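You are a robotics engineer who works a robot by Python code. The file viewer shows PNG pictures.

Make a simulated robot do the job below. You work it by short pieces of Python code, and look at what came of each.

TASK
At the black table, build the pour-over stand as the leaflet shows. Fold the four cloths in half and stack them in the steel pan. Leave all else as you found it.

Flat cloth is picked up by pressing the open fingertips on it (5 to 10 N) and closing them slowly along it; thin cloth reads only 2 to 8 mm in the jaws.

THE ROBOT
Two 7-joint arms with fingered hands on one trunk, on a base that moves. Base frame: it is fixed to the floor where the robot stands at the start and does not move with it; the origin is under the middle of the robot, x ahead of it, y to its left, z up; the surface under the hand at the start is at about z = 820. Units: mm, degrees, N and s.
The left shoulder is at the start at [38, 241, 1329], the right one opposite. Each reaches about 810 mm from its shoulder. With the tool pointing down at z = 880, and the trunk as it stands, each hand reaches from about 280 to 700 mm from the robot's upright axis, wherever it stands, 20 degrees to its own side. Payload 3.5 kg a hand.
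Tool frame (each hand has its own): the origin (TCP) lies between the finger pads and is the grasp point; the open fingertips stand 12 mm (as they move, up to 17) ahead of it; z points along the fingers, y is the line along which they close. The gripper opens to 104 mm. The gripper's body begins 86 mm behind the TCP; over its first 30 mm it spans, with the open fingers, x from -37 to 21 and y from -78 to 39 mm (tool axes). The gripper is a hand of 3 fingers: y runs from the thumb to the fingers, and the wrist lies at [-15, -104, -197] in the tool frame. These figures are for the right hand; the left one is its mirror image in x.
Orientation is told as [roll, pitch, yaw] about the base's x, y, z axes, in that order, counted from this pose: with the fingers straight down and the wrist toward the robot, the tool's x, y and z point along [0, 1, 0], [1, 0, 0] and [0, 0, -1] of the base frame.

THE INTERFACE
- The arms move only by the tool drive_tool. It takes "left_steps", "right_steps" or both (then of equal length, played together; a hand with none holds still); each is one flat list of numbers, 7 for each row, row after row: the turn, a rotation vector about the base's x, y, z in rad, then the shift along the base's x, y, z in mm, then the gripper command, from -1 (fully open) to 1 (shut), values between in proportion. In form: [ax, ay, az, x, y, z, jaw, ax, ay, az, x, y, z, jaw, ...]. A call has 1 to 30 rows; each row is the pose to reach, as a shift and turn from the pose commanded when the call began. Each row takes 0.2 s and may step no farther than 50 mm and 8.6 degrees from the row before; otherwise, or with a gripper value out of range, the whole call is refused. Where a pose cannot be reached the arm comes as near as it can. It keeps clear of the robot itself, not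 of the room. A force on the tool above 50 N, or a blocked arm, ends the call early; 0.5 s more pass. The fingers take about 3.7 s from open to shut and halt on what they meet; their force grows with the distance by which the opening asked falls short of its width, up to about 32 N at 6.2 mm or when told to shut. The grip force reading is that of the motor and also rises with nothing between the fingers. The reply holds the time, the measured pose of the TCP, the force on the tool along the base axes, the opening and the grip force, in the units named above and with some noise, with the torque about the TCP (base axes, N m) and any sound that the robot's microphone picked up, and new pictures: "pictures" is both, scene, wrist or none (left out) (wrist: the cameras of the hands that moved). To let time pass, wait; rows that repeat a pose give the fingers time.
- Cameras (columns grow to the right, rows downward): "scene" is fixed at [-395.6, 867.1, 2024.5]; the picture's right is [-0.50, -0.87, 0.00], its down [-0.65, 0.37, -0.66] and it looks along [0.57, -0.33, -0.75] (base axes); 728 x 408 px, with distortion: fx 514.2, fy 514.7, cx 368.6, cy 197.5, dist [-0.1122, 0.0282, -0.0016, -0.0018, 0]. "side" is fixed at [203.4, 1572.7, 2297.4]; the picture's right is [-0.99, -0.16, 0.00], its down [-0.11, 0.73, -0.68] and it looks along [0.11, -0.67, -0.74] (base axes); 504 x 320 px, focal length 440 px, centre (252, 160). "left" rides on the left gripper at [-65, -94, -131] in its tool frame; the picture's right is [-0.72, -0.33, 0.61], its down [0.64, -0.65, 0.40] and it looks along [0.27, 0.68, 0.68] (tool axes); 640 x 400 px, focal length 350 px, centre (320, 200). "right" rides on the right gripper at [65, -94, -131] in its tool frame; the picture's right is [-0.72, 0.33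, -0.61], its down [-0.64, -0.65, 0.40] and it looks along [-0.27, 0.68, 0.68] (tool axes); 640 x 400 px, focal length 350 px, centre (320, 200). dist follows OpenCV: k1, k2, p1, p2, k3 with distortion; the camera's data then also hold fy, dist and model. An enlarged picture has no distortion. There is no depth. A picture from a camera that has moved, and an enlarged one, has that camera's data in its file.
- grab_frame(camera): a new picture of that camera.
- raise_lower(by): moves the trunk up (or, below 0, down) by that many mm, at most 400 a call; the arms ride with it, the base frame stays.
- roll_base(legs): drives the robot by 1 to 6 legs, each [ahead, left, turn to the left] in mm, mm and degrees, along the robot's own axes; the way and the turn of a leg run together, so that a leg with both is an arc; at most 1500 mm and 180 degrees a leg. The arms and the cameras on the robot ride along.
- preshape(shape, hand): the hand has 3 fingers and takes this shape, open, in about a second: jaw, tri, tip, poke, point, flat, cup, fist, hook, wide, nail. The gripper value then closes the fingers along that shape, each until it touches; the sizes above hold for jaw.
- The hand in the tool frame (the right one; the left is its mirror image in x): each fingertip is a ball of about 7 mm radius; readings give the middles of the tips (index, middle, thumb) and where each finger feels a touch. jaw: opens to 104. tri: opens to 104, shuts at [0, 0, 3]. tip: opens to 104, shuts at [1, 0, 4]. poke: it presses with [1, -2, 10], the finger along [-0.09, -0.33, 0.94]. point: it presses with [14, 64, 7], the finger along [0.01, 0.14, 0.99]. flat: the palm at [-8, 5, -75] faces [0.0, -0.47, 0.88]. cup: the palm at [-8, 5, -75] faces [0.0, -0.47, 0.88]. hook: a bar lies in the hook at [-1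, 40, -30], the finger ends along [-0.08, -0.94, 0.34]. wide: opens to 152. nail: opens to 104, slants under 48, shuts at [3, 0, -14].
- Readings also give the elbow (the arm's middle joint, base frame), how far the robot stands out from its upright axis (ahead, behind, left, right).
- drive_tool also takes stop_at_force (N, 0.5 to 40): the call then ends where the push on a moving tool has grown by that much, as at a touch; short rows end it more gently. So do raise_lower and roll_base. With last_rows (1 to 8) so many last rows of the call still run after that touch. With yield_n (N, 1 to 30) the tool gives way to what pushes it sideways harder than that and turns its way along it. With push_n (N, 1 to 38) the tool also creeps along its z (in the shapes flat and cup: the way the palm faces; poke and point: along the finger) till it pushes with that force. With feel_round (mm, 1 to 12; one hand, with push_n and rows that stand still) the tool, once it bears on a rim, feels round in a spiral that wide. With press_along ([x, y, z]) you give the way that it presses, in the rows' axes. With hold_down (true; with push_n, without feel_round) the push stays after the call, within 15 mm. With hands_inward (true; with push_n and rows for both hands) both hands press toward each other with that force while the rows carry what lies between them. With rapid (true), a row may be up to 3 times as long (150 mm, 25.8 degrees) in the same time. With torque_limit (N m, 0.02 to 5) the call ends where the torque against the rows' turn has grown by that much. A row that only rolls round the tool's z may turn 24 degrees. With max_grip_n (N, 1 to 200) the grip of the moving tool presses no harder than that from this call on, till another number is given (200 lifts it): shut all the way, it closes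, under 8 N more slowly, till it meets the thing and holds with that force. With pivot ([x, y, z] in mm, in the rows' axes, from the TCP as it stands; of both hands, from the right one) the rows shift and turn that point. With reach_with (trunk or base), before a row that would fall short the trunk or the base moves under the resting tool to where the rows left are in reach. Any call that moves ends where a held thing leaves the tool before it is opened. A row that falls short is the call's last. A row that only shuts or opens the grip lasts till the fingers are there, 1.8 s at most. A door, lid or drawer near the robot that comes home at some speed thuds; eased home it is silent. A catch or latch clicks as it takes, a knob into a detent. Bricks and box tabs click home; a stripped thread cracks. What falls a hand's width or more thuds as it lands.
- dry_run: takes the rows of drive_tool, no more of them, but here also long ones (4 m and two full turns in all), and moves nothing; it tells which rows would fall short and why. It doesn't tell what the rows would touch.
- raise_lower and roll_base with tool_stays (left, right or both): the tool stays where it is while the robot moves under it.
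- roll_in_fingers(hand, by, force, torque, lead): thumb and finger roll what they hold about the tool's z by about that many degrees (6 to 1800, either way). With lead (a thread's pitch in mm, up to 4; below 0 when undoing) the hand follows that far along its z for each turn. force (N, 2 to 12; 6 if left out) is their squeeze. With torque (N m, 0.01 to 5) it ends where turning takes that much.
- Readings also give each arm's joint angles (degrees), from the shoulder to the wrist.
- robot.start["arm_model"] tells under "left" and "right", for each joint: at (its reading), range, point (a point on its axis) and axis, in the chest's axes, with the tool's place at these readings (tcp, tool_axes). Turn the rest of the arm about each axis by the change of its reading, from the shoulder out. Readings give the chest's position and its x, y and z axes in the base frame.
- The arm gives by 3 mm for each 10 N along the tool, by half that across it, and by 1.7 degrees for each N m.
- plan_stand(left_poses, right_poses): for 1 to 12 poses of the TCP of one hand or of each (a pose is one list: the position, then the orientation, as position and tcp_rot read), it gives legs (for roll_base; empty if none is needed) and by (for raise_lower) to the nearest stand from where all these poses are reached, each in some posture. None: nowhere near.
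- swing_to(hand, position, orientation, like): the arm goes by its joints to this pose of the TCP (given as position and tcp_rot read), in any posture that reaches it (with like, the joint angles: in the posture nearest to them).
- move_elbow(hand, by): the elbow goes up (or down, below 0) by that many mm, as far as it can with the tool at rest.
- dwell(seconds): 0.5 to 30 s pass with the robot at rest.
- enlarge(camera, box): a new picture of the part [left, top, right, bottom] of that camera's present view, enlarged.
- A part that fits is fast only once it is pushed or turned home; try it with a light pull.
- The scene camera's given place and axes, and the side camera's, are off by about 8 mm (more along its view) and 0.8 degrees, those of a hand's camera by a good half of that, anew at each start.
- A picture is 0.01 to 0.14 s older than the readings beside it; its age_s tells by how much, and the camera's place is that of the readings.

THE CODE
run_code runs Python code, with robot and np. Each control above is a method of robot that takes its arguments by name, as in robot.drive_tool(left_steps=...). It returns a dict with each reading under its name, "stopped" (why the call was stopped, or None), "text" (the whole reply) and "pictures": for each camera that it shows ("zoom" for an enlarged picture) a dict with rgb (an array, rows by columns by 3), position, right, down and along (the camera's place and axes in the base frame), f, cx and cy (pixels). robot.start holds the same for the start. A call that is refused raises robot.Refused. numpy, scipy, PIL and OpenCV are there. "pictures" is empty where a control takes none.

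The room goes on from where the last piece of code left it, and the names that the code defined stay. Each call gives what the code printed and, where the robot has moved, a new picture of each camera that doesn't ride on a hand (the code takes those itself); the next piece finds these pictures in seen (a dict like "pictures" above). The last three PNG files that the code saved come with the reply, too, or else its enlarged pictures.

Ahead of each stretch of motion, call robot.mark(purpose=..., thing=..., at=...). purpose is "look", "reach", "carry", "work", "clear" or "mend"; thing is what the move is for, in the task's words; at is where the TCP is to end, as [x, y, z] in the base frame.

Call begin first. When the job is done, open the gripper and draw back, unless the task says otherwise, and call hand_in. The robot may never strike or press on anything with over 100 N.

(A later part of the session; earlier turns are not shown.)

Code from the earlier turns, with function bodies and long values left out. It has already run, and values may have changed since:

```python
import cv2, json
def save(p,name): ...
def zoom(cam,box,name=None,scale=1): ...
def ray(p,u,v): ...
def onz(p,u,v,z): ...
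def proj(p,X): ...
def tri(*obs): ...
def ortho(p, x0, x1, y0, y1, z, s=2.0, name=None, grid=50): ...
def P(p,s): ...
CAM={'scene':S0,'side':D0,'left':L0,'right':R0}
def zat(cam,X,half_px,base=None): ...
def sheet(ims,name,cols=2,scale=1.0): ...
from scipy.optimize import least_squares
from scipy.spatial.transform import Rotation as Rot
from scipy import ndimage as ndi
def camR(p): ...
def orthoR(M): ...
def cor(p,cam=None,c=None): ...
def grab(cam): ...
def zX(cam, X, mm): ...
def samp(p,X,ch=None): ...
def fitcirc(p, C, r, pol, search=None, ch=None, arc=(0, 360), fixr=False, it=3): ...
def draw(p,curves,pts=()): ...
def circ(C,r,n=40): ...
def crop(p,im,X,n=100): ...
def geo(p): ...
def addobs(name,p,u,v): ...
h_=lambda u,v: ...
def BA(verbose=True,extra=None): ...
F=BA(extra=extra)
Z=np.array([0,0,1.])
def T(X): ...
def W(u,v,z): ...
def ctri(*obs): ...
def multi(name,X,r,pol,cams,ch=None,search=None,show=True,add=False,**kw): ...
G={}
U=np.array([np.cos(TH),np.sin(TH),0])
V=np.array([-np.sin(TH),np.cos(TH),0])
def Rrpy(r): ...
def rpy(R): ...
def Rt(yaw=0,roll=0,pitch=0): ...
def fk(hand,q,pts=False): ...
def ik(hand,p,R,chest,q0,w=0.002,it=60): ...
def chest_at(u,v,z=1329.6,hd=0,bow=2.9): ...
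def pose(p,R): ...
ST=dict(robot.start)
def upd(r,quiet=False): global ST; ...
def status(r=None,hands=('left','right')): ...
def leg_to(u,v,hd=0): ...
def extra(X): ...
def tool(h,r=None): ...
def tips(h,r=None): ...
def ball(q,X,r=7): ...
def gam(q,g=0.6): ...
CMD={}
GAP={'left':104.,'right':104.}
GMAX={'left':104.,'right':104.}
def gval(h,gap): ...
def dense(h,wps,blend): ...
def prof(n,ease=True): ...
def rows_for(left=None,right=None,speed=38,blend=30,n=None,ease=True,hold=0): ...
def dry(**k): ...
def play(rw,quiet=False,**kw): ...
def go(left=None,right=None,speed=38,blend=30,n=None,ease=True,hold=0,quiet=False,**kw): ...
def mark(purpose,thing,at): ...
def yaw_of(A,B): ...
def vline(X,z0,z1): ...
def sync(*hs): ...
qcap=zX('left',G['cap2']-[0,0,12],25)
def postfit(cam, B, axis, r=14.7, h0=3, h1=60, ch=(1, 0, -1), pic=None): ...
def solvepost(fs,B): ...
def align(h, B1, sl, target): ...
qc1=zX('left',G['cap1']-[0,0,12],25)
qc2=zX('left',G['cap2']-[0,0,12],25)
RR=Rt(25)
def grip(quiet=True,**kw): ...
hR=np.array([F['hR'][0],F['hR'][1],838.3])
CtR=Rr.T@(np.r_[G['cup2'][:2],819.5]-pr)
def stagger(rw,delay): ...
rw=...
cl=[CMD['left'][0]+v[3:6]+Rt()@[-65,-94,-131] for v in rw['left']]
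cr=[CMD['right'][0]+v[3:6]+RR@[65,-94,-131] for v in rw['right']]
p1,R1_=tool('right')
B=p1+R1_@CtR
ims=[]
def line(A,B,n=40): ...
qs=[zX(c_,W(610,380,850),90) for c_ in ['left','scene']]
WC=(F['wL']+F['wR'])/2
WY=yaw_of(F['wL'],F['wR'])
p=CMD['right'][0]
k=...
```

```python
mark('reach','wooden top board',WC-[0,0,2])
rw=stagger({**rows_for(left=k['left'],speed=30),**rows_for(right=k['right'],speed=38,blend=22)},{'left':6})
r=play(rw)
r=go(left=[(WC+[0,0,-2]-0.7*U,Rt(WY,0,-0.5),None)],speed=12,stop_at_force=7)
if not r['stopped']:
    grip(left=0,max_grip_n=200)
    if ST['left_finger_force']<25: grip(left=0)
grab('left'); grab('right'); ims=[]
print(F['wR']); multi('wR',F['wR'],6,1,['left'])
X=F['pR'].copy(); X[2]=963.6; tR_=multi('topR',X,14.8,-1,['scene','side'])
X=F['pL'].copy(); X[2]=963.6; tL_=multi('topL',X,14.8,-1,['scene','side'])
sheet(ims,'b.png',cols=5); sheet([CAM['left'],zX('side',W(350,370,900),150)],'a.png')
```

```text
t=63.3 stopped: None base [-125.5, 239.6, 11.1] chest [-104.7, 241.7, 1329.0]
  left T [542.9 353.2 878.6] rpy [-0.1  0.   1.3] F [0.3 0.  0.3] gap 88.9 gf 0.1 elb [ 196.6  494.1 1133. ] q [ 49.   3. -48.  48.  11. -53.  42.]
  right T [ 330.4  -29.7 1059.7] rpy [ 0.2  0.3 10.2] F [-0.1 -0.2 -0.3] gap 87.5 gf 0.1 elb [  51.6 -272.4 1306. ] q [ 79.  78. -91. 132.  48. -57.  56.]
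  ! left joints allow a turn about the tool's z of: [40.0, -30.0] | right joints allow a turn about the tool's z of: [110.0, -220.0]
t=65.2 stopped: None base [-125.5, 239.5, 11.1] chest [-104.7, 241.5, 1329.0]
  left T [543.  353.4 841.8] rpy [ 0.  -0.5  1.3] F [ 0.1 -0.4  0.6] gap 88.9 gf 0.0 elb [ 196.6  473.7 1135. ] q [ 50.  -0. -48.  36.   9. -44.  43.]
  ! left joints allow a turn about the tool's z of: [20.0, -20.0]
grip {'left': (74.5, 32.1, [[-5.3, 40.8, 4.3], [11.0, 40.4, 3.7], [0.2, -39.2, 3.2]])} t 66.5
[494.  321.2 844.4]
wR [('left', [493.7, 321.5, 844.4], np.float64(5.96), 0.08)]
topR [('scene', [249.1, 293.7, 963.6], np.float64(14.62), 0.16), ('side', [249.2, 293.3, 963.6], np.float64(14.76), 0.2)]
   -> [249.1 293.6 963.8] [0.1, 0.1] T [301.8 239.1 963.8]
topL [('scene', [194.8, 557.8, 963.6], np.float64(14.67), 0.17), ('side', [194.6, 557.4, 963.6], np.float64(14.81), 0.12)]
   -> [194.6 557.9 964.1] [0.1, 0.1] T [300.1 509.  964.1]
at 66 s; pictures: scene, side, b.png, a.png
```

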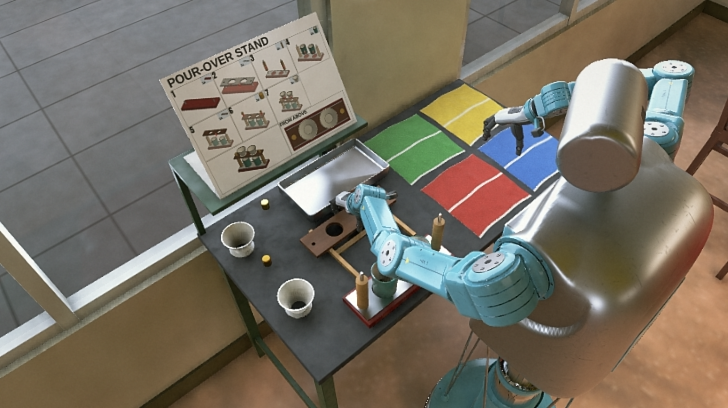

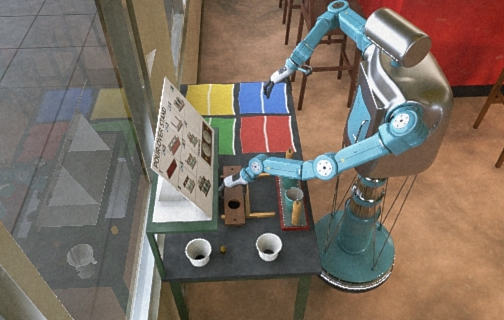

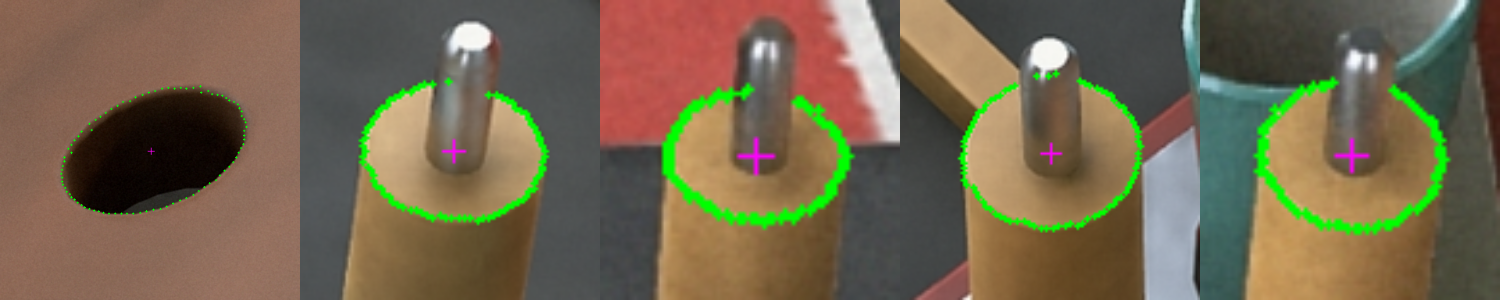

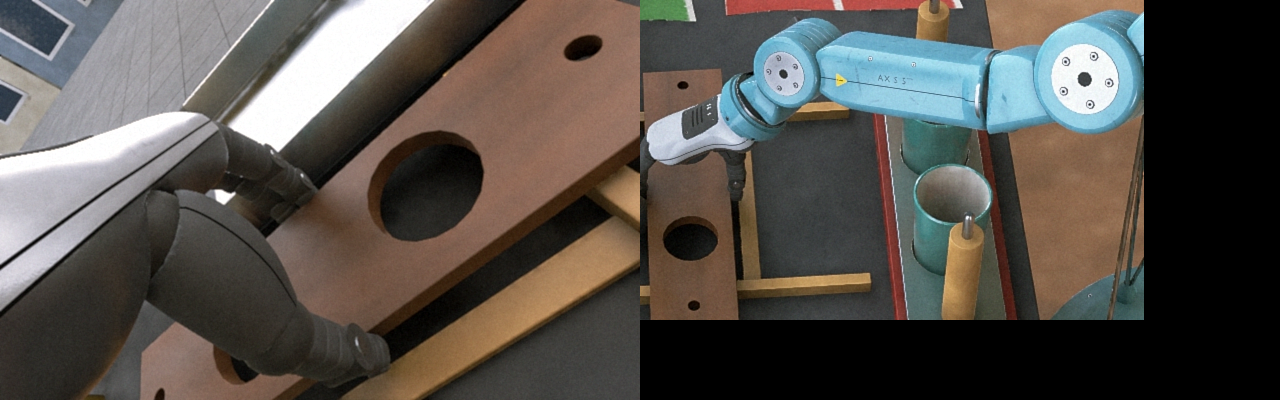

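```python
TC=(tL_+tR_)/2; TY=yaw_of(tL_,tR_); print(T(TC),TY)
p0,R0_=tool('left'); HT={n:R0_.T@(F[n]-p0) for n in ['wL','wR','wBL','wBR']}
Rw=Rt(TY,0,-0.5); off=Rw@(HT['wL']+HT['wR'])/2
tg=np.r_[TC[:2],1014.5]-off
mark('carry','wooden top board',np.r_[TC[:2],976]-off)
p=CMD['left'][0]
k=dict(left=[(p+[0,0,50],None,None),(W(430,366,1024),Rw,None),(tg+[0,0,10],Rw,None),(tg,None,None)],speed=28,blend=35)
rr=dry(**k)
if 'every row' in rr['text']:
    r=go(**k); grab('left');grab('right')
    p1,R1_=tool('left'); ims=[]; M={}
    for n,r_,cams in [('wR',6,['left','side']),('wL',6,['side','scene']),('wBR',26.3,['left']),('wBL',26.3,['side'])]:
        X=p1+R1_@HT[n]; print('pred',n,X,T(X)); M[n]=multi(n,X,r_,1,cams,search=4)
    sheet(ims,'b.png',cols=4); save(CAM['left'],'a.png')
```

```text
[301.  374.  963.9] 0.36471044788085305
dry: 15 rows; every row is in reach
left fingertips at the last pose, as now bent (base frame): [[266.0, 430.0, 1008.0], [264.0, 446.0, 1008.0], [178.0, 418.0, 1008.0]]
t=69.8 stopped: None base [-125.5, 239.5, 11.1] chest [-104.7, 241.7, 1329.0]
  left T [ 299.6  375.4 1012. ] rpy [-0.1 -1.   0.3] F [ 0.1 -0.5 -0.8] gap 73.8 gf 31.8 elb [  92.1  619.  1081. ] q [  26.   28.  -50.  134.    6. -104.   57.]
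  ! left_touch: [[-4.7, 41.7, 4.3], [11.5, 41.3, 4.1], [0.5, -38.4, 3.1]] | left joints allow a turn about the tool's z of: [260.0, -10.0]
pred wR [ 248.6  294.5 1014.4] [ 301.5  240.  1014.4]
wR [('left', [248.0, 295.0, 1014.4], np.float64(6.05), 0.12), ('side', [248.2, 294.6, 1014.4], np.float64(5.68), 0.15)]
   -> [ 248.1  294.9 1014.4] [0.2, 0.2] T [ 301.1  240.6 1014.4]
pred wL [ 194.   558.4 1013.8] [ 299.7  509.6 1013.8]
wL [('side', [194.2, 559.3, 1013.8], np.float64(5.73), 0.11), ('scene', [193.7, 559.3, 1013.8], np.float64(5.94), 0.05)]
   -> [ 194.2  559.  1013.2] [0.2, 0.2] T [ 299.9  510.1 1013.2]
pred wBR [ 233.   369.7 1014.1] [ 300.9  316.9 1014.1]
wBR [('left', [232.5, 370.4, 1014.1], np.float64(26.51), 0.14)]
pred wBL [ 209.5  483.1 1013.9] [ 300.1  432.7 1013.9]
wBL [('side', [209.7, 483.9, 1013.9], np.float64(26.34), 0.19)]
at 70 s; pictures: scene, side, b.png, a.png
```

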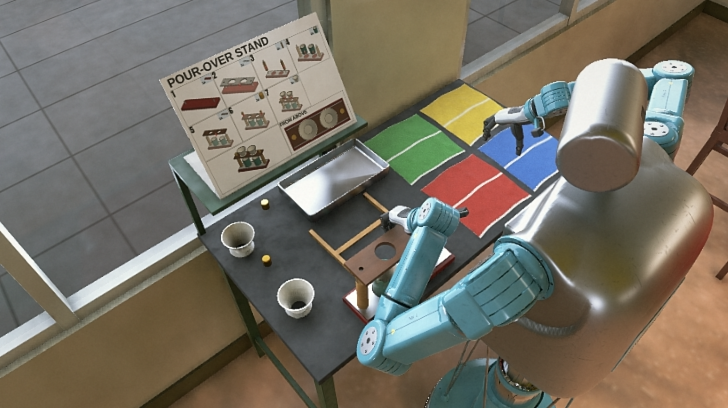

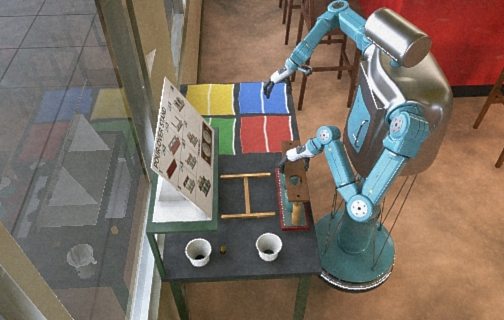

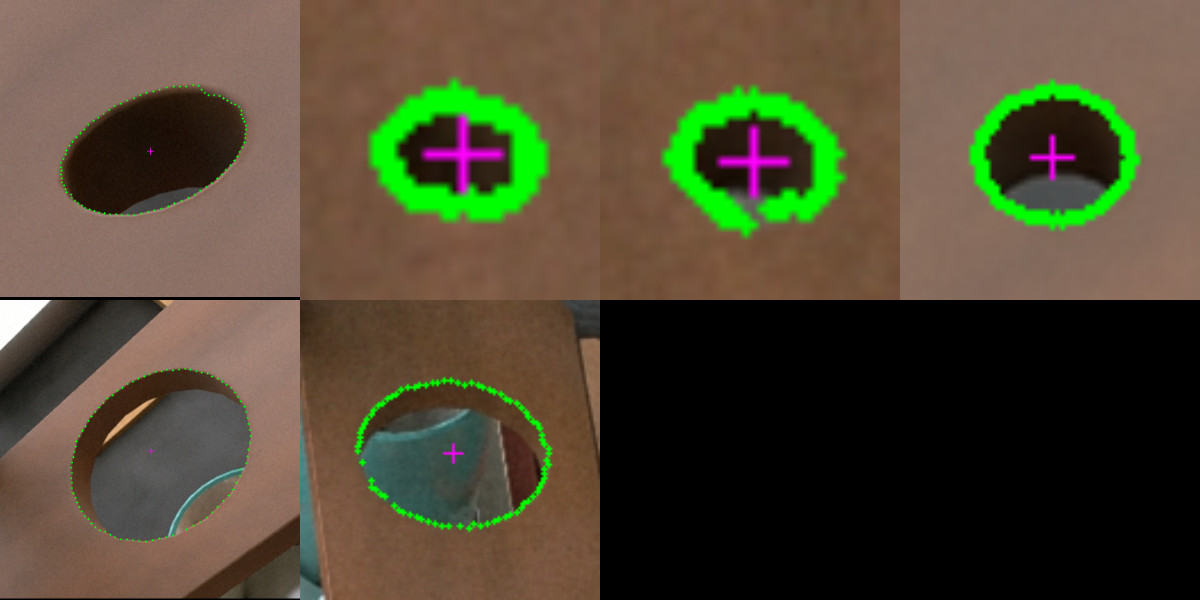

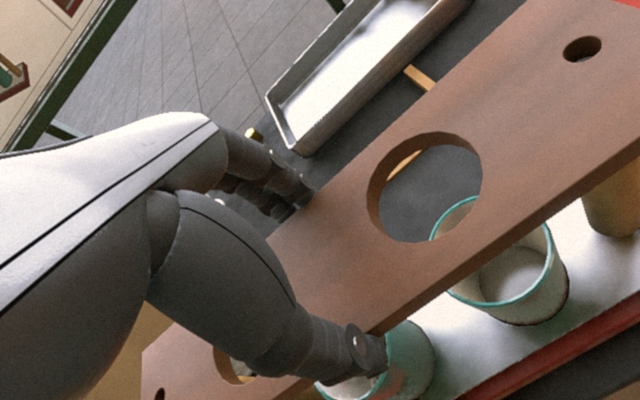

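```python
p,R=CMD['left']; p=p+0.4*U-1.2*V
R2=Rot.from_rotvec(np.radians(0.25)*U).as_matrix()@R
r=go(left=[(p-[0,0,5],R2,None),(p-[0,0,40],None,None)],speed=6,blend=1,stop_at_force=9)
grab('left'); p1,R1_=tool('left'); ims=[]; 
for n,r_,cams in [('wBR',26.3,['left']),('wBL',26.3,['side'])]:
    X=p1+R1_@HT[n]; print('pred',n,X,T(X)); M[n]=multi(n,X,r_,1,cams,search=4)
sheet([CAM['left'],zX('scene',tL_,40),zX('side',TC,100)],'a.png')
```

```text
t=71.9 stopped: None base [-125.5, 239.5, 11.1] chest [-105.0, 241.5, 1329.8]
  left T [300.8 373.7 974.1] rpy [ 0.3 -0.6  0.3] F [-0.  -0.7  3.3] gap 72.7 gf 32.6 elb [  77.9  624.8 1078. ] q [ 24.  29. -53. 130.   3. -97.  58.]
  ! left_touch: [[-4.5, 41.2, 3.8], [11.4, 40.6, 3.8], [1.2, -38.9, 2.7]] | left joints allow a turn about the tool's z of: [260.0, -40.0]
pred wBR [234.5 368.3 975.8] [302.1 315.2 975.8]
wBR [('left', [234.3, 369.1, 975.8], np.float64(26.53), 0.1)]
pred wBL [211.1 481.7 976.4] [301.4 431.  976.4]
wBL [('side', [211.1, 482.5, 976.4], np.float64(26.45), 0.21)]
at 72 s; pictures: scene, side, a.png
```

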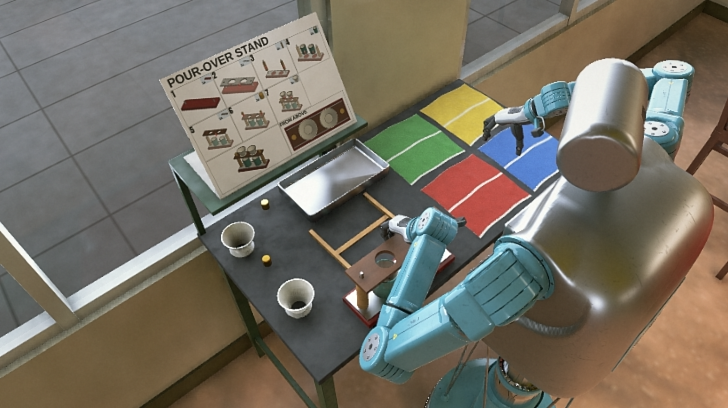

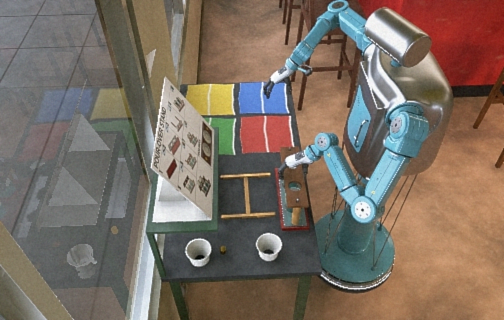

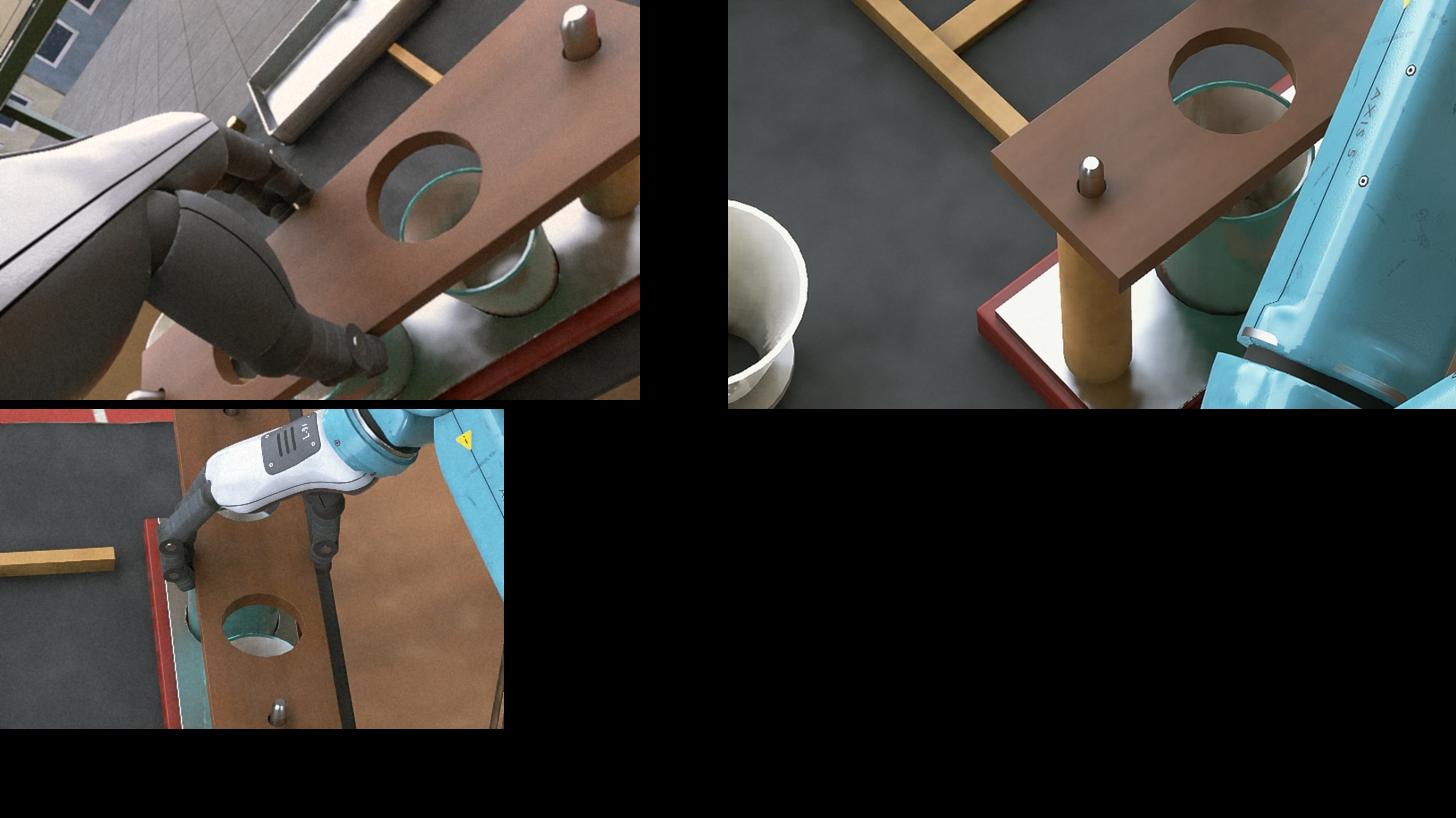

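```python
F['tBL']=np.r_[M['wBL'][:2],976.]; F['tBR']=np.r_[M['wBR'][:2],976.]
out=[]
for n,pics,B in [('cap1',[qc1,zX('side',G['cap1']-[0,0,12],25),zX('scene',G['cap1']-[0,0,12],25)],W(585.5,618,819.3)),('cap2',[qc2,qcap,zX('scene',G['cap2']-[0,0,12],25)],W(761,506,819.3))]:
    for it in range(2):
        fs=[postfit(None,B,Z,r=11.6,h0=8,h1=21,ch=(1,0.3,-1.3),pic=q) for q in pics]
        A=np.array([f['s'][:2] for f in fs]); off=np.array([f['off']+f['slope']*15 for f in fs]); d=np.linalg.lstsq(A,off,rcond=None)[0]; B=B+np.r_[d,0]
    print(n,T(B),A@d-off,[(round(f['r'],1),f['n']) for f in fs]); G[n+'B']=B
    out+=[draw(dict(q,rgb=gam(q)),[circ(B,11.6),circ(B+[0,0,26],10),circ(B+[0,0,24],11.6)]) for q in pics]
sheet(out,'a.png',cols=3,scale=0.7)
q=zoom('side',[290,0,504,300]); q['cam']='side'; q=cor(q)
cv_=[line(W(u,260,600),W(u,260,1500),19) for u in (-75,25,75,125)]
sheet([draw(q,cv_)],'b.png',cols=1,scale=2.5)
```

```text
cap1 [586.  619.1 819.3] [-0.9 -0.5  1. ] [(np.float64(11.4), 5), (np.float64(9.4), 5), (np.float64(10.4), 6)]
cap2 [763.4 505.9 819.3] [-0.5  0.2  0.3] [(np.float64(11.8), 13), (np.float64(11.8), 25), (np.float64(10.7), 6)]
at 72 s; pictures: a.png, b.png
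```

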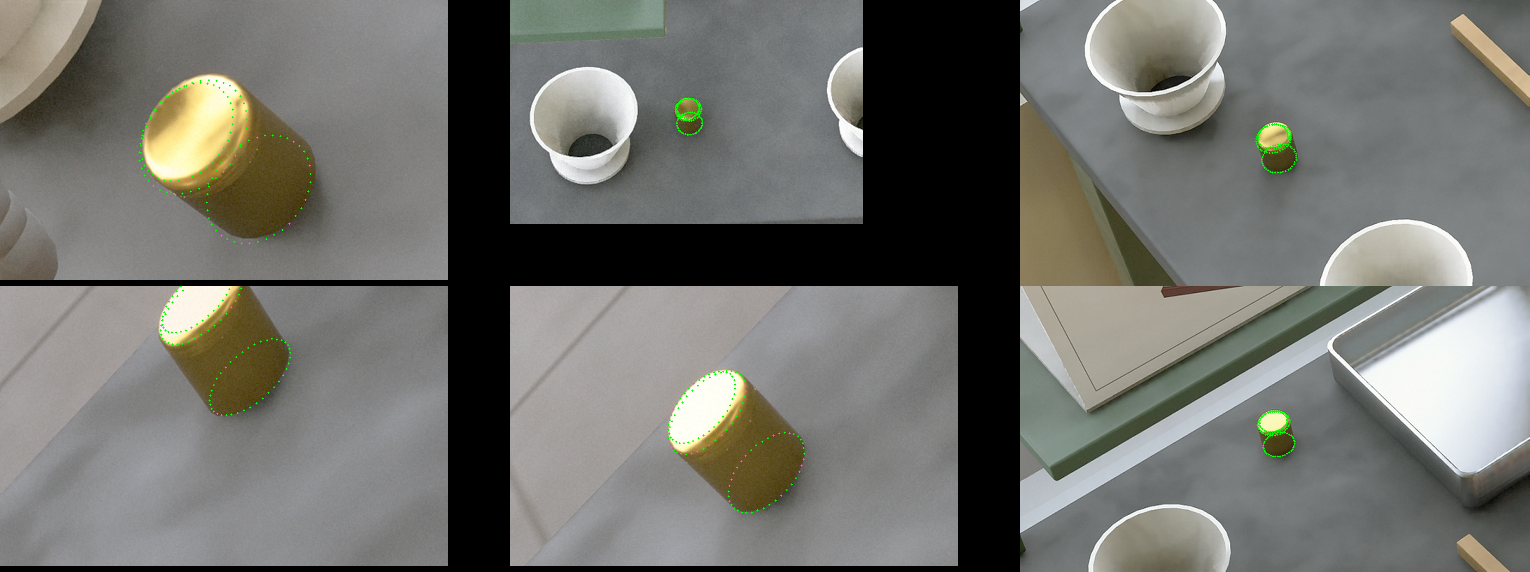

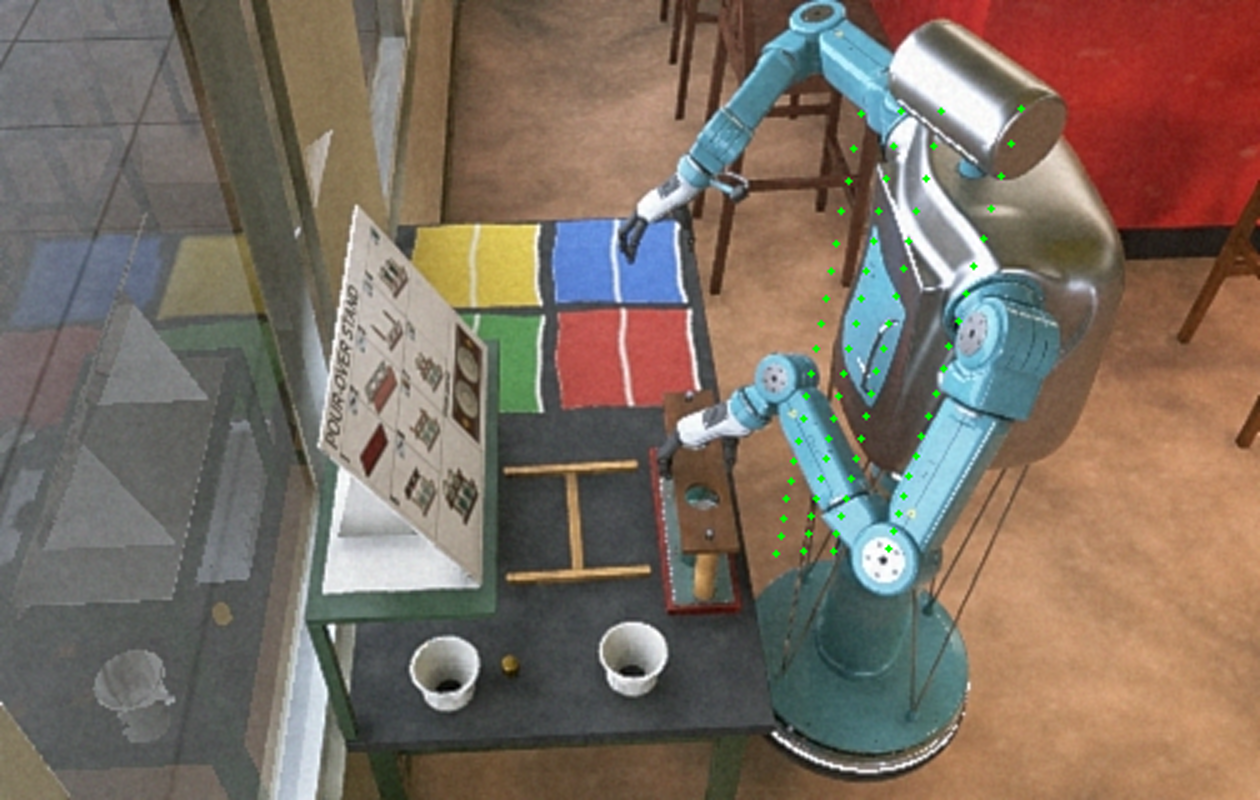

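```python
G['cap1B']=W(586.8,618.2,819.3)
ims=[]
G['drip1']=multi('drip1',G['drip1'],46.8,-1,['scene','side']); G['drip2']=multi('drip2',G['drip2'],46.8,-1,['scene','side'])
def sd_box(Pt,lo,hi):
    d=np.maximum(np.array(lo)-Pt,Pt-np.array(hi)); return np.linalg.norm(np.maximum(d,0),axis=-1)+np.minimum(d.max(-1),0)
def sd_cyl(Pt,c,r,z0,z1):
    d=np.stack([np.hypot(Pt[...,0]-c[0],Pt[...,1]-c[1])-r,np.maximum(z0-Pt[...,2],Pt[...,2]-z1)],-1); return np.linalg.norm(np.maximum(d,0),axis=-1)+np.minimum(d.max(-1),0)
ENV={'shelf':lambda p:sd_box(p,[591,234,1094],[830,712,1118]),'leaflet':lambda p:sd_box(p,[608,255,1118],[800,680,1390]),
'wall':lambda p:sd_box(p,[822,-700,0],[1200,900,2000]),
'shelfpost':lambda p:np.minimum(sd_box(p,[790,680,820],[820,712,1100]),sd_box(p,[790,234,820],[820,265,1100])),
'table':lambda p:sd_box(p,[226,-436,785],[820,716,819.3]),
'stand':lambda p:np.minimum(sd_box(p,[261,219,819],[341,529,976]),sd_box(p,[246,218,819],[356,530,845])),
'pins':lambda p:np.minimum(sd_cyl(p,[301.8,239],12,976,1003),sd_cyl(p,[300,509],12,976,1003)),
'pan':lambda p:np.maximum(sd_box(p,[617,120,819],[795,438,860]),-sd_box(p,[621,124,823],[791,434,1500])),
'drip1':lambda p:sd_cyl(p,T(G['drip1']),47,819,890),'drip2':lambda p:sd_cyl(p,T(G['drip2']),47,819,890),
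'rack':lambda p:sd_box(p,[370,240,819],[600,460,832])}
def seg(A,B,r0,r1=None,n=6):
    return np.c_[np.linspace(A,B,n),np.linspace(r0,r0 if r1 is None else r1,n)]
def handsph(h,gap):
    y=gap/2+7; S=[]
    for x in (-6,11): S+=[seg([x,y,4],[x,y+5,-22],8.5,10,3),seg([x,y+5,-22],[x*1.2,25,-80],10,11,5)]
    S+=[seg([0,-y,3],[0,-y-5,-25],9,11,3),seg([0,-y-5,-25],[3,-50,-75],12,22,4),seg([8,15,-98],[8,-55,-105],24,28,4),seg([8,-40,-115],[15,-104,-197],38,52,5),seg([-65,-94,-131],[-20,-85,-160],24,14,3)]
    S=np.vstack(S)
    if h=='right': S[:,0]*=-1
    return S
def clear(h,p,R,gap,PP=None,skip=()):
    S=handsph(h,gap); S=np.c_[p+S[:,:3]@R.T,S[:,3]]
    if PP is not None: S=np.vstack([S,seg(PP[5],PP[3],46,50,8),seg(PP[3],PP[1],55,60,8)])
    Pt=T(S[:,:3]); return {n:float((f(Pt)-S[:,3]).min()) for n,f in ENV.items() if n not in skip}
def chest_now(): return np.array(ST['chest position']),orthoR(np.array(ST['chest axes']).T)
def check(rw,skip=(),lim=35,chest=None):
    for h,v in rw.items():
        q=np.array(ST[h+'_joint angles']); p0,R0=CMD[h]; best={}; worst=0
        for i,row in enumerate(v):
            p=p0+row[3:6]; R=Rot.from_rotvec(row[:3]).as_matrix()@R0
            q,ep,er,PP=ik(h,p,R,chest or chest_now(),q); worst=max(worst,ep)
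            for n,d in clear(h,p,R,(1-row[6])*GMAX[h]/2,PP,skip).items():
                if d<best.get(n,(1e9,))[0]: best[n]=(round(d),i)
        print('check',h,len(v),'rows, ik err %.0f'%worst,{n:b for n,b in best.items() if b[0]<lim},'elbow',T(PP[3]),'q',np.round(q))
def tryp(name,h,p,R,gap,ch,seed=None,skip=()):
    q,ep,er,PP=ik(h,p,R,ch,ST[h+'_joint angles'] if seed is None else seed)
    print(name,'err %.0f/%.1f'%(ep,er),'q',np.round(q),'elb',np.round(T(PP[3])),'wr',np.round(T(PP[5])),{n:round(d) for n,d in clear(h,p,R,gap,PP,skip).items() if d<40}); return q
for u0,v0 in [(-76,260),(-50,300),(20,320)]:
    ch=chest_at(u0,v0,1170); print(u0,v0)
    tryp('cap1','left',G['cap1B']+[0,0,20],Rt(40,-30),45,ch)
    tryp('cap2','left',G['cap2B']+[0,0,20],Rt(45,-38),45,ch)
    tryp('pinR','left',W(302,239,1020),Rt(5,-30),23,ch)
    tryp('pinL','left',W(300,509,1020),Rt(-15,-38),23,ch)
    tryp('drip1','left',G['drip1']-[0,0,25],Rt(60,-55),100,ch)
    tryp('holeL','left',W(301,432,1045),Rt(5,-55),80,ch)
    tryp('holeR','left',W(301,316,1045),Rt(10,-45),80,ch)
```

```text
drip1 [('scene', [533.9, 765.7, 890.5], np.float64(46.8), 0.08), ('side', [534.8, 766.9, 890.5], np.float64(46.85), 0.1)]
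   -> [535.4 765.6 888.6] [0.2, 0.2] T [675.  645.9 888.6]
drip2 [('scene', [281.1, 703.3, 890.0], np.float64(46.85), 0.08), ('side', [281.9, 703.7, 890.0], np.float64(46.9), 0.08)]
   -> [281.9 703.1 888.8] [0.1, 0.1] T [414.3 634.2 888.8]
-76 260
cap1 err 0/0.0 q [ 44.  31. -24.  65.  28. -53.  59.] elb [155. 645. 987.] wr [ 435.  637. 1003.] {'table': 3, 'drip1': 7, 'drip2': 29}
cap2 err 69/7.2 q [  76.    7. -111.   10.   71.  -15.   96.] elb [ 247.  510. 1070.] wr [512. 523. 980.] {'wall': 24, 'table': 2, 'stand': 10, 'pins': -6, 'pan': 37, 'drip1': 31}
pinR err 0/0.0 q [  50.   10.  -48.  134.   25. -112.   86.] elb [195. 532. 979.] wr [ 188.  341. 1183.] {'stand': 11, 'pins': 3}
pinL err 0/0.0 q [ 10.  67.   7. 125.  96. -67.  31.] elb [   3.  779. 1056.] wr [ 234.  665. 1166.] {'stand': 26, 'pins': 2}
drip1 err 0/0.0 q [ 55.  19. -16.  35.  12. -23.  80.] elb [ 204.  593. 1013.] wr [475. 640. 964.] {'table': 24, 'stand': 30, 'pins': 39, 'drip1': 1, 'drip2': 24}
holeL err 2/0.5 q [  9.  48.   7. 142.  69. -67.  68.] elb [  9. 727. 973.] wr [ 185.  594. 1146.] {}
holeR err 15/3.7 q [ 42.  27. -30. 142.  41. -98.  89.] elb [155. 624. 972.] wr [ 198.  445. 1183.] {}
-50 300
cap1 err 0/0.0 q [ 38.  30. -23.  78.  22. -59.  67.] elb [161. 684. 967.] wr [ 435.  637. 1003.] {'table': 3, 'drip1': 7, 'drip2': 29}
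cap2 err 47/4.8 q [ 73.   2. -67.   9.  32. -23.  91.] elb [ 274.  527. 1075.] wr [539. 522. 985.] {'wall': 24, 'table': 2, 'stand': 25, 'pins': 10, 'pan': 37, 'drip1': 31}
pinR err 0/0.0 q [  63.    9.  -63.  133.   30. -110.  104.] elb [ 254.  565. 1028.] wr [ 188.  341. 1183.] {'stand': 8, 'pins': 3}
pinL err 0/0.0 q [ 10.  61.   7. 135.  89. -70.  41.] elb [  33.  806. 1031.] wr [ 234.  665. 1166.] {'stand': 26, 'pins': 2}
drip1 err 0/0.0 q [ 44.  19. -14.  56.   2. -34.  91.] elb [196. 631. 969.] wr [475. 641. 964.] {'table': 24, 'drip1': 1, 'drip2': 24}
holeL err 19/5.9 q [ 15.  49.  -2. 142.  69. -67.  72.] elb [ 57. 766. 979.] wr [ 219.  610. 1145.] {}
holeR err 21/5.2 q [  53.   23.  -45.  142.   37. -102.  102.] elb [ 217.  641. 1000.] wr [ 206.  436. 1190.] {}
20 320
cap1 err 0/0.0 q [ 25.  36. -22.  99.  19. -65.  76.] elb [177. 731. 948.] wr [ 435.  637. 1003.] {'table': 3, 'drip1': 7, 'drip2': 29}
cap2 err 0/0.0 q [ 59.   4. -26.  36.   3. -40.  80.] elb [ 321.  570. 1021.] wr [595. 526. 985.] {'wall': 24, 'table': 2, 'stand': 6, 'pins': 0, 'pan': 37, 'drip1': 31}
pinR err 0/0.0 q [  82.    4.  -80.  139.   41. -111.  134.] elb [ 355.  555. 1114.] wr [ 188.  341. 1183.] {'stand': 27, 'pins': 3}
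pinL err 17/5.5 q [ -2.  61.  19. 142.  95. -71.  41.] elb [  71.  829. 1029.] wr [ 268.  682. 1164.] {'stand': 26, 'pins': 2}
drip1 err 0/0.0 q [ 28.  23. -13.  83.  -1. -46.  98.] elb [200. 673. 926.] wr [475. 641. 964.] {'table': 24, 'drip1': 1, 'drip2': 12}
holeL err 51/16.3 q [ 10.  54.  -1. 142.  83. -61.  64.] elb [107. 804. 995.] wr [ 285.  640. 1136.] {}
holeR err 45/12.4 q [115.  22. -94. 142.  62. -78. 152.] elb [ 326.  648. 1275.] wr [ 226.  392. 1220.] {}
at 72 s; pictures: 332_zoom.png, 333_zoom.png, 334_zoom.png
```

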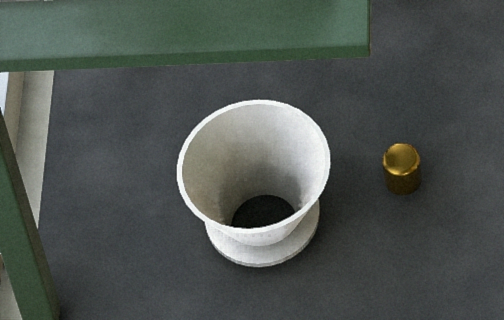

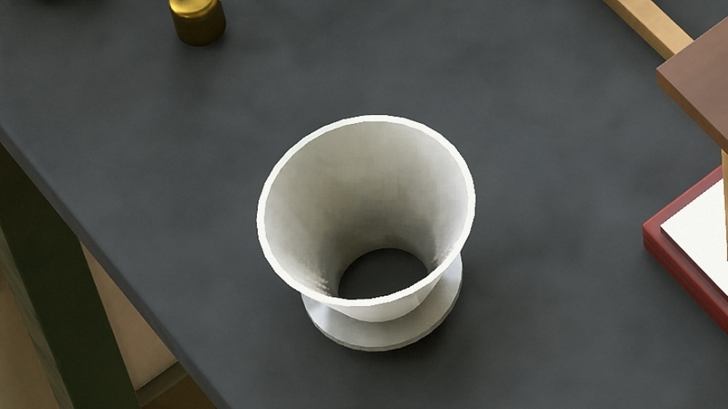

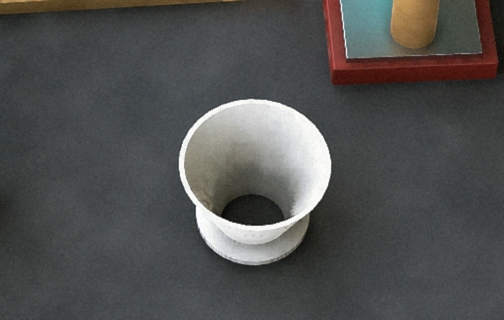

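```python
R1c=Rt(52,-20); g1=G['cap1B']+[0,0,19.5]
GAP_=GAP['left']; GAP['left']=90
p=CMD['left'][0]
k=dict(left=[(p+[0,0,50],None,90),(W(420,480,1030),Rt(25,-10),70),(g1+[0,0,120]-25*U,R1c,44)],blend=35,speed=38)
check(rows_for(**k)); GAP['left']=GAP_
ch=chest_at(-76,260,1259)
for dz,du in [(50,-25),(25,0),(0,0)]: q=tryp('cap1','left',g1+[0,0,dz]+du*U,R1c,44,ch)
for y in (-25,-10,5): tryp('pinL','left',W(300,509,1022),Rt(y,-20),23,ch,seed=q)
print('B')
for (u0,v0,hd) in [(-20,400,-25),(-25,380,-28)]:
  ch=chest_at(u0,v0,1259,hd); print(T(ch[0]+ch[1]@[20,240.5,0]),T(ch[0]+ch[1]@[150,150,-300]))
  q=tryp('cap2','left',G['cap2B']+[0,0,20],Rt(38,-36),44,ch,seed=[44,31,-24,65,28,-53,59])
  tryp('pinR','left',W(302,239,1022),Rt(-10,-36),23,ch,seed=q)
  q=tryp('drip1','left',G['drip1']-[0,0,15],Rt(45,-35),104,ch,seed=q)
  tryp('holeR','left',W(301,316,1045),Rt(-25,-35),85,ch,seed=q)
```

```text
check left 13 rows, ik err 0 {'stand': (7, 0)} elbow [ 155.1  616.  1125.2] q [ 41.  25. -22.  68.   7. -65.  72.]
cap1 err 0/0.0 q [ 42.  26. -26.  67.   9. -65.  74.] elb [ 156.  622. 1060.] wr [ 433.  586. 1069.] {'drip1': 35}
cap1 err 0/0.0 q [ 48.  21. -27.  51.   7. -56.  73.] elb [ 180.  599. 1073.] wr [ 458.  586. 1044.] {'table': 28, 'drip1': 10}
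cap1 err 0/0.0 q [ 48.  20. -28.  45.   6. -50.  74.] elb [ 183.  590. 1073.] wr [ 458.  586. 1019.] {'table': 3, 'pins': 34, 'drip1': 10}
pinL err 0/0.0 q [ 16.  71. -15. 127.  81. -59.  20.] elb [  11.  783. 1161.] wr [ 240.  627. 1202.] {'stand': 30, 'pins': 6}
pinL err 0/0.0 q [  8.  70.  -8. 134.  65. -61.  43.] elb [  -2.  782. 1153.] wr [ 211.  608. 1202.] {'stand': 30, 'pins': 6}
pinL err 0/0.0 q [  6.  64.  -7. 141.  50. -73.  62.] elb [  -3.  769. 1122.] wr [ 189.  581. 1202.] {'stand': 30, 'pins': 6}
B
[ 114.9  602.5 1257.6] [180.5 472.  951.4]
cap2 err 0/0.0 q [ 42.  24. -18.  44.   3. -36.  85.] elb [ 342.  621. 1058.] wr [602. 543. 990.] {'wall': 23, 'table': 2, 'pan': 40, 'drip1': 33}
pinR err 0/0.0 q [ 21.  10. -49. 139.  -4. -99.  81.] elb [231. 585. 978.] wr [ 221.  383. 1173.] {'stand': 2, 'pins': 4}
drip1 err 0/0.0 q [ 10.  43.  -4.  86.  11. -52.  93.] elb [ 252.  762. 1039.] wr [ 512.  661. 1026.] {'table': 36, 'drip1': 3}
holeR err 25/6.1 q [ 52.  48. -61. 142.  42. -73.  93.] elb [ 361.  717. 1123.] wr [ 301.  455. 1200.] {}
[ 120.3  575.1 1257.6] [179.  441.4 951.4]
cap2 err 0/0.0 q [ 37.  29. -15.  49.   8. -36.  84.] elb [ 340.  618. 1053.] wr [602. 543. 990.] {'wall': 23, 'table': 2, 'pan': 40, 'drip1': 33}
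pinR err 10/1.2 q [  26.   20.  -51.  142.    2. -101.   90.] elb [274. 585. 997.] wr [ 227.  372. 1173.] {'stand': 3, 'pins': -2}
drip1 err 0/0.0 q [  3.  47.   1.  86.  15. -49.  94.] elb [ 251.  757. 1054.] wr [ 512.  661. 1026.] {'table': 36, 'drip1': 3}
holeR err 35/9.3 q [ 57.  61. -66. 142.  49. -60.  93.] elb [ 366.  728. 1168.] wr [ 323.  453. 1198.] {}
at 72 s; pictures: none, as the robot has not moved
```

```python
mark('clear','wooden top board',CMD['left'][0]+[0,0,50])
grip(left=92)
mark('reach','first brass cap',g1)
k['left'][0]=(p+[0,0,50],None,92)
r=go(**k)
r=upd(robot.raise_lower(by=-70)); print(r['trunk travel left (down, up)'],r['chest axes'])
sync(); CMD['left']=(CMD['left'][0],R1c); CMD['right']=(CMD['right'][0],Rt(10))
grab('left'); q=cor(CAM['left']); B=G['cap1B']
z=zX('left',B+[0,0,12],30)
sheet([draw(q,[circ(B,11.6),circ(B+[0,0,24],11.6)]),draw(dict(z,rgb=gam(z)),[circ(B,11.6),circ(B+[0,0,24],11.6)])],'a.png')
```

```text
grip {'left': (91.8, 0.0, None)} t 73.7
t=76.8 stopped: None base [-125.5, 239.5, 11.1] chest [-104.9, 241.6, 1329.6]
  left T [561.8 618.4 958.2] rpy [-20.1  -0.3  51.7] F [-0.1 -0.3  1.4] gap 42.1 gf 0.0 elb [ 154.4  614.7 1123. ] q [ 40.  25. -22.  68.   7. -65.  72.]
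  ! left joints allow a turn about the tool's z of: [50.0, -50.0]
t=78.3 stopped: None base [-125.6, 239.5, 11.1] chest [-91.9, 244.2, 1260.0]
  left T [561.4 618.8 889.6] rpy [-20.1  -0.3  51.7] F [0.5 0.  1. ] gap 42.1 gf 0.0 elb [ 156.6  569.4 1024. ] q [ 37.  14.  -2.  73.  -4. -67.  58.]
  right T [330.3 -29.9 990.9] rpy [ 0.1  0.3 10.2] F [ 0.5 -0.3 -0.3] gap 87.5 gf 0.1 elb [  47.3 -273.5 1205. ] q [ 46.  78. -54. 135.  47. -63.  52.]
[-354.0, 400.0] [[0.9769, 0.195, -0.0878], [-0.1957, 0.9807, 0.0], [0.0861, 0.0172, 0.9961]]
  cmd offset left [ 0.5 -0.5 -1.4]
at 78 s; pictures: scene, side, a.png
```

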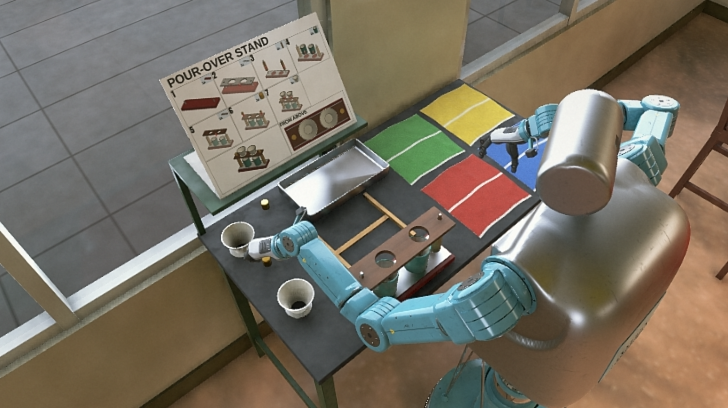

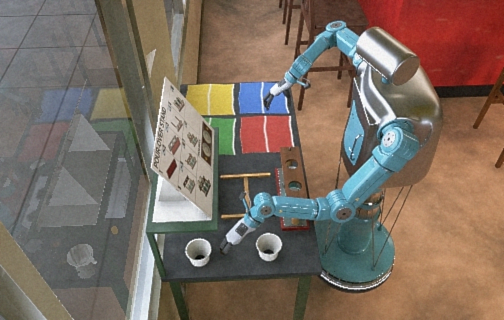

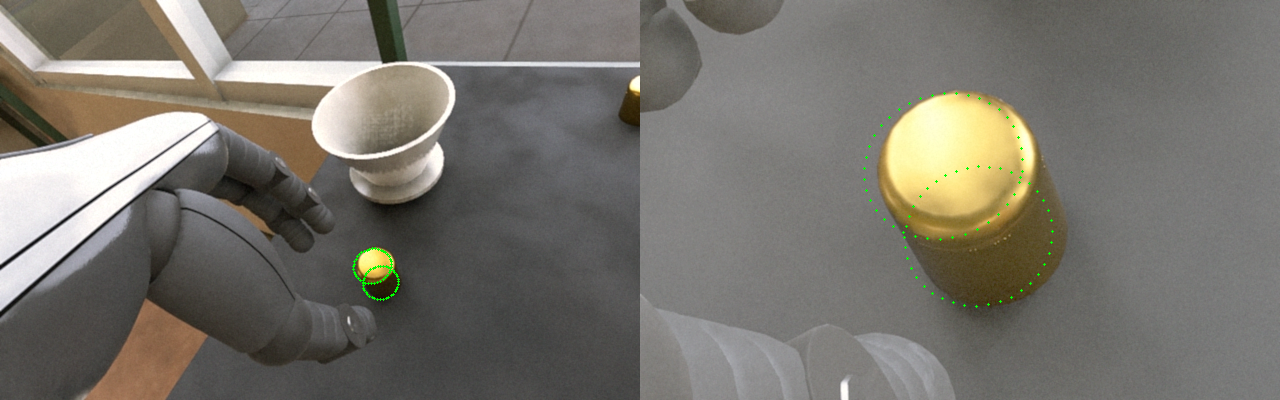

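```python
def capfit(q,B,r=11.6,h=25,ch=(1,0.3,-1.3),axis=Z,free=(0,1)):
    # fit silhouette of an upright cylinder (convex hull of two circles) to colour edges ; moves B in the picture's plane, kept at constant z
    im=np.asarray(q['rgb']).astype(float); im=(im/255)**0.6*255; g=ndi.gaussian_filter(im@np.array(ch)/ (im.sum(2)/3+20),1.0)
    B=np.array(B,float)
    for it,s in enumerate((4,2.5,1.5)):
        a_=np.cross(axis,[1,0,0]); a_/=np.linalg.norm(a_); b_=np.cross(axis,a_); t=np.linspace(0,2*np.pi,72,endpoint=False); ring=np.cos(t)[:,None]*a_+np.sin(t)[:,None]*b_
        P3=np.vstack([B+r*ring,B+axis*(h-1.5)+r*ring,B+axis*(h+0.6)+(r-1.5)*ring]); uv=proj(q,P3)
        hull=cv2.convexHull(uv.astype(np.float32))[:,0].astype(float); L=np.r_[0,np.cumsum(np.linalg.norm(np.diff(np.vstack([hull,hull[:1]]),axis=0),axis=1))]
        tt=np.linspace(0,L[-1],100,endpoint=False); hp=np.stack([np.interp(tt,L,np.r_[hull[:,j],hull[0,j]]) for j in (0,1)],1)
        tn=np.roll(hp,-1,0)-np.roll(hp,1,0); nn=np.stack([tn[:,1],-tn[:,0]],1); nn/=np.linalg.norm(nn,axis=1)[:,None]
        if ((hp-hp.mean(0))*nn).sum()<0: nn=-nn
        sc=q['f']/((B-q['position'])@q['along']); ss=np.linspace(-s,s,41)*sc
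        sp=hp[:,None]+nn[:,None]*ss[None,:,None]; gv=ndi.map_coordinates(g,[sp[...,1],sp[...,0]],order=1,mode='nearest')
        dg=-np.gradient(gv,axis=1); j=dg.argmax(1); w=dg.max(1); ok=w>0.3*np.percentile(w,75); d=ss[j]
        J=np.stack([proj(q,B+axis*h/2+e_)-proj(q,B+axis*h/2) for e_ in np.eye(3)[:2]],1)
        x=least_squares(lambda x:((nn[ok]@J)@x[:2]+x[2]*sc-d[ok])/sc,[0,0,0],loss='cauchy',f_scale=0.3).x
        B[:2]+=x[:2]
    return B,x[2],(hp+nn*d[:,None])[ok]
def draw2(q,E,curves=()):
    im=draw(dict(q,rgb=gam(q)),curves)
    for u,v in E: cv2.circle(im,(int(u),int(v)),1,(255,0,0),-1)
    return im
res=[capfit(q_,G['cap1B']) for q_ in (z,qc1,zX('side',B+[0,0,12],25),zX('scene',B+[0,0,12],25))]
for x in res: print(T(x[0]),round(x[1],2),len(x[2]))
Bc=(res[0][0]*2+res[1][0]+res[2][0])/4; G['cap1B']=Bc
g1=Bc+[0,0,19.5]
mark('reach','first brass cap',g1)
k=dict(left=[(g1+[0,0,24],R1c,None),(g1,None,None)],speed=14,blend=15); check(rows_for(**k))
r=go(**k,stop_at_force=6)
if not r['stopped']:
    grip(left=0,max_grip_n=12)
    if ST['left_finger_force']<9: grip(left=0)
grab('left'); z=zX('left',Bc+[0,0,12],30); z2_=zX('side',Bc+[0,0,12],30)
sheet([draw(dict(q_,rgb=gam(q_)),[circ(Bc,11.6),circ(Bc+[0,0,24],11.6)]) for q_ in (z,z2_)],'a.png')
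```

```text
[587.8 616.5 819.3] 0.22 97
[586.6 617.8 819.3] 0.24 100
[586.9 617.3 819.3] 0.41 44
[586.6 618.  819.3] 0.02 81
check left 6 rows, ik err 0 {'table': (3, 5), 'stand': (21, 5), 'pins': (8, 5), 'drip1': (10, 5)} elbow [ 180.8  558.5 1041.7] q [ 43.  12.  -4.  53.  -7. -54.  61.]
t=81.0 stopped: None base [-125.5, 239.5, 11.1] chest [-91.3, 244.3, 1259.9]
  left T [587.  616.8 839.2] rpy [-20.   -0.2  51.7] F [0.1 0.1 1.5] gap 42.1 gf 0.0 elb [ 179.9  558.6 1040. ] q [ 42.  12.  -3.  54.  -7. -54.  60.]
  ! left joints allow a turn about the tool's z of: [50.0, -30.0]
grip {'left': (14.0, 9.7, [[-4.8, 10.0, 3.0], [9.0, 9.8, 4.5], [0.5, -10.9, 3.3]])} t 82.8
at 83 s; pictures: scene, side, a.png
```

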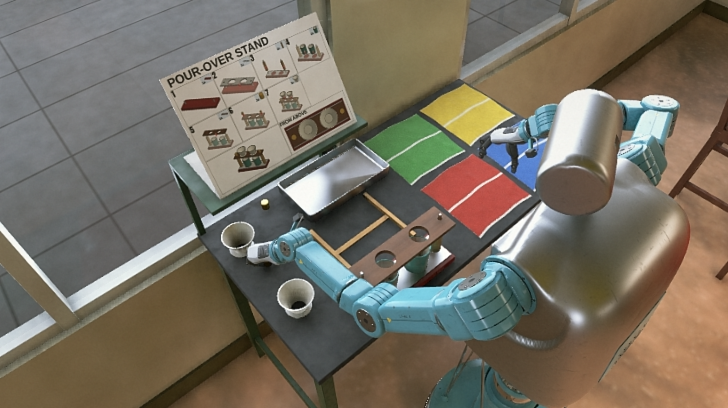

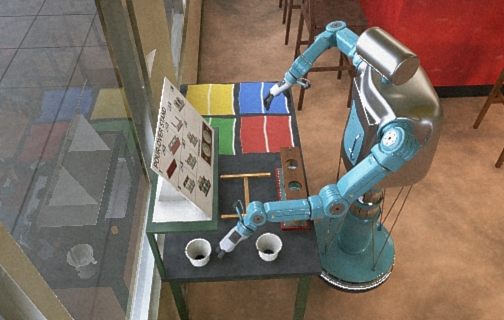

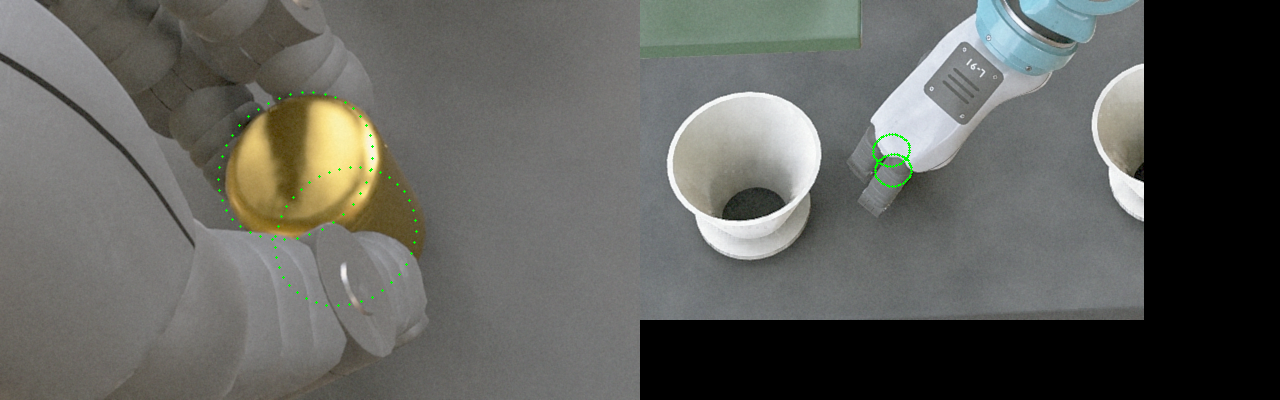

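```python
Bh,dr,E=capfit(z,Bc); p0,R0_=tool('left'); Bt=R0_.T@(Bh-p0); At=R0_.T@Z; print(T(Bh),dr,Bt)
pinR=np.r_[tR_[:2],993.8]; pinL=np.r_[tL_[:2],993.8]
Rp=Rt(5,-20); tg=pinR+[0,0,7]-Rp@Bt; p=CMD['left'][0]
k=dict(left=[(p+[0,0,70]-10*U,None,None),(W(470,500,1010),Rt(35,-20),None),(tg+[0,0,20]+40*U+40*V,Rt(10,-20),None),(tg+[0,0,10],Rp,None),(tg,None,None)],speed=32,blend=40)
GAP['left']=0; check(rows_for(**k)); dry(**k)
```

```text
[587.5 615.7 819.3] 0.14704897042161008 [ 5.8 -0.8 18.8]
check left 20 rows, ik err 0 {'table': (19, 0), 'stand': (24, 0), 'pins': (1, 19), 'drip1': (29, 0)} elbow [ 69.7 429.8 977.5] q [  19.   -9.  -41.  132.  -14. -109.   45.]
dry: 20 rows; every row is in reach
left fingertips at the last pose, as now bent (base frame): [[266.0, 291.0, 1018.0], [260.0, 308.0, 1013.0], [233.0, 289.0, 1018.0]]
at 83 s; pictures: scene, side
```

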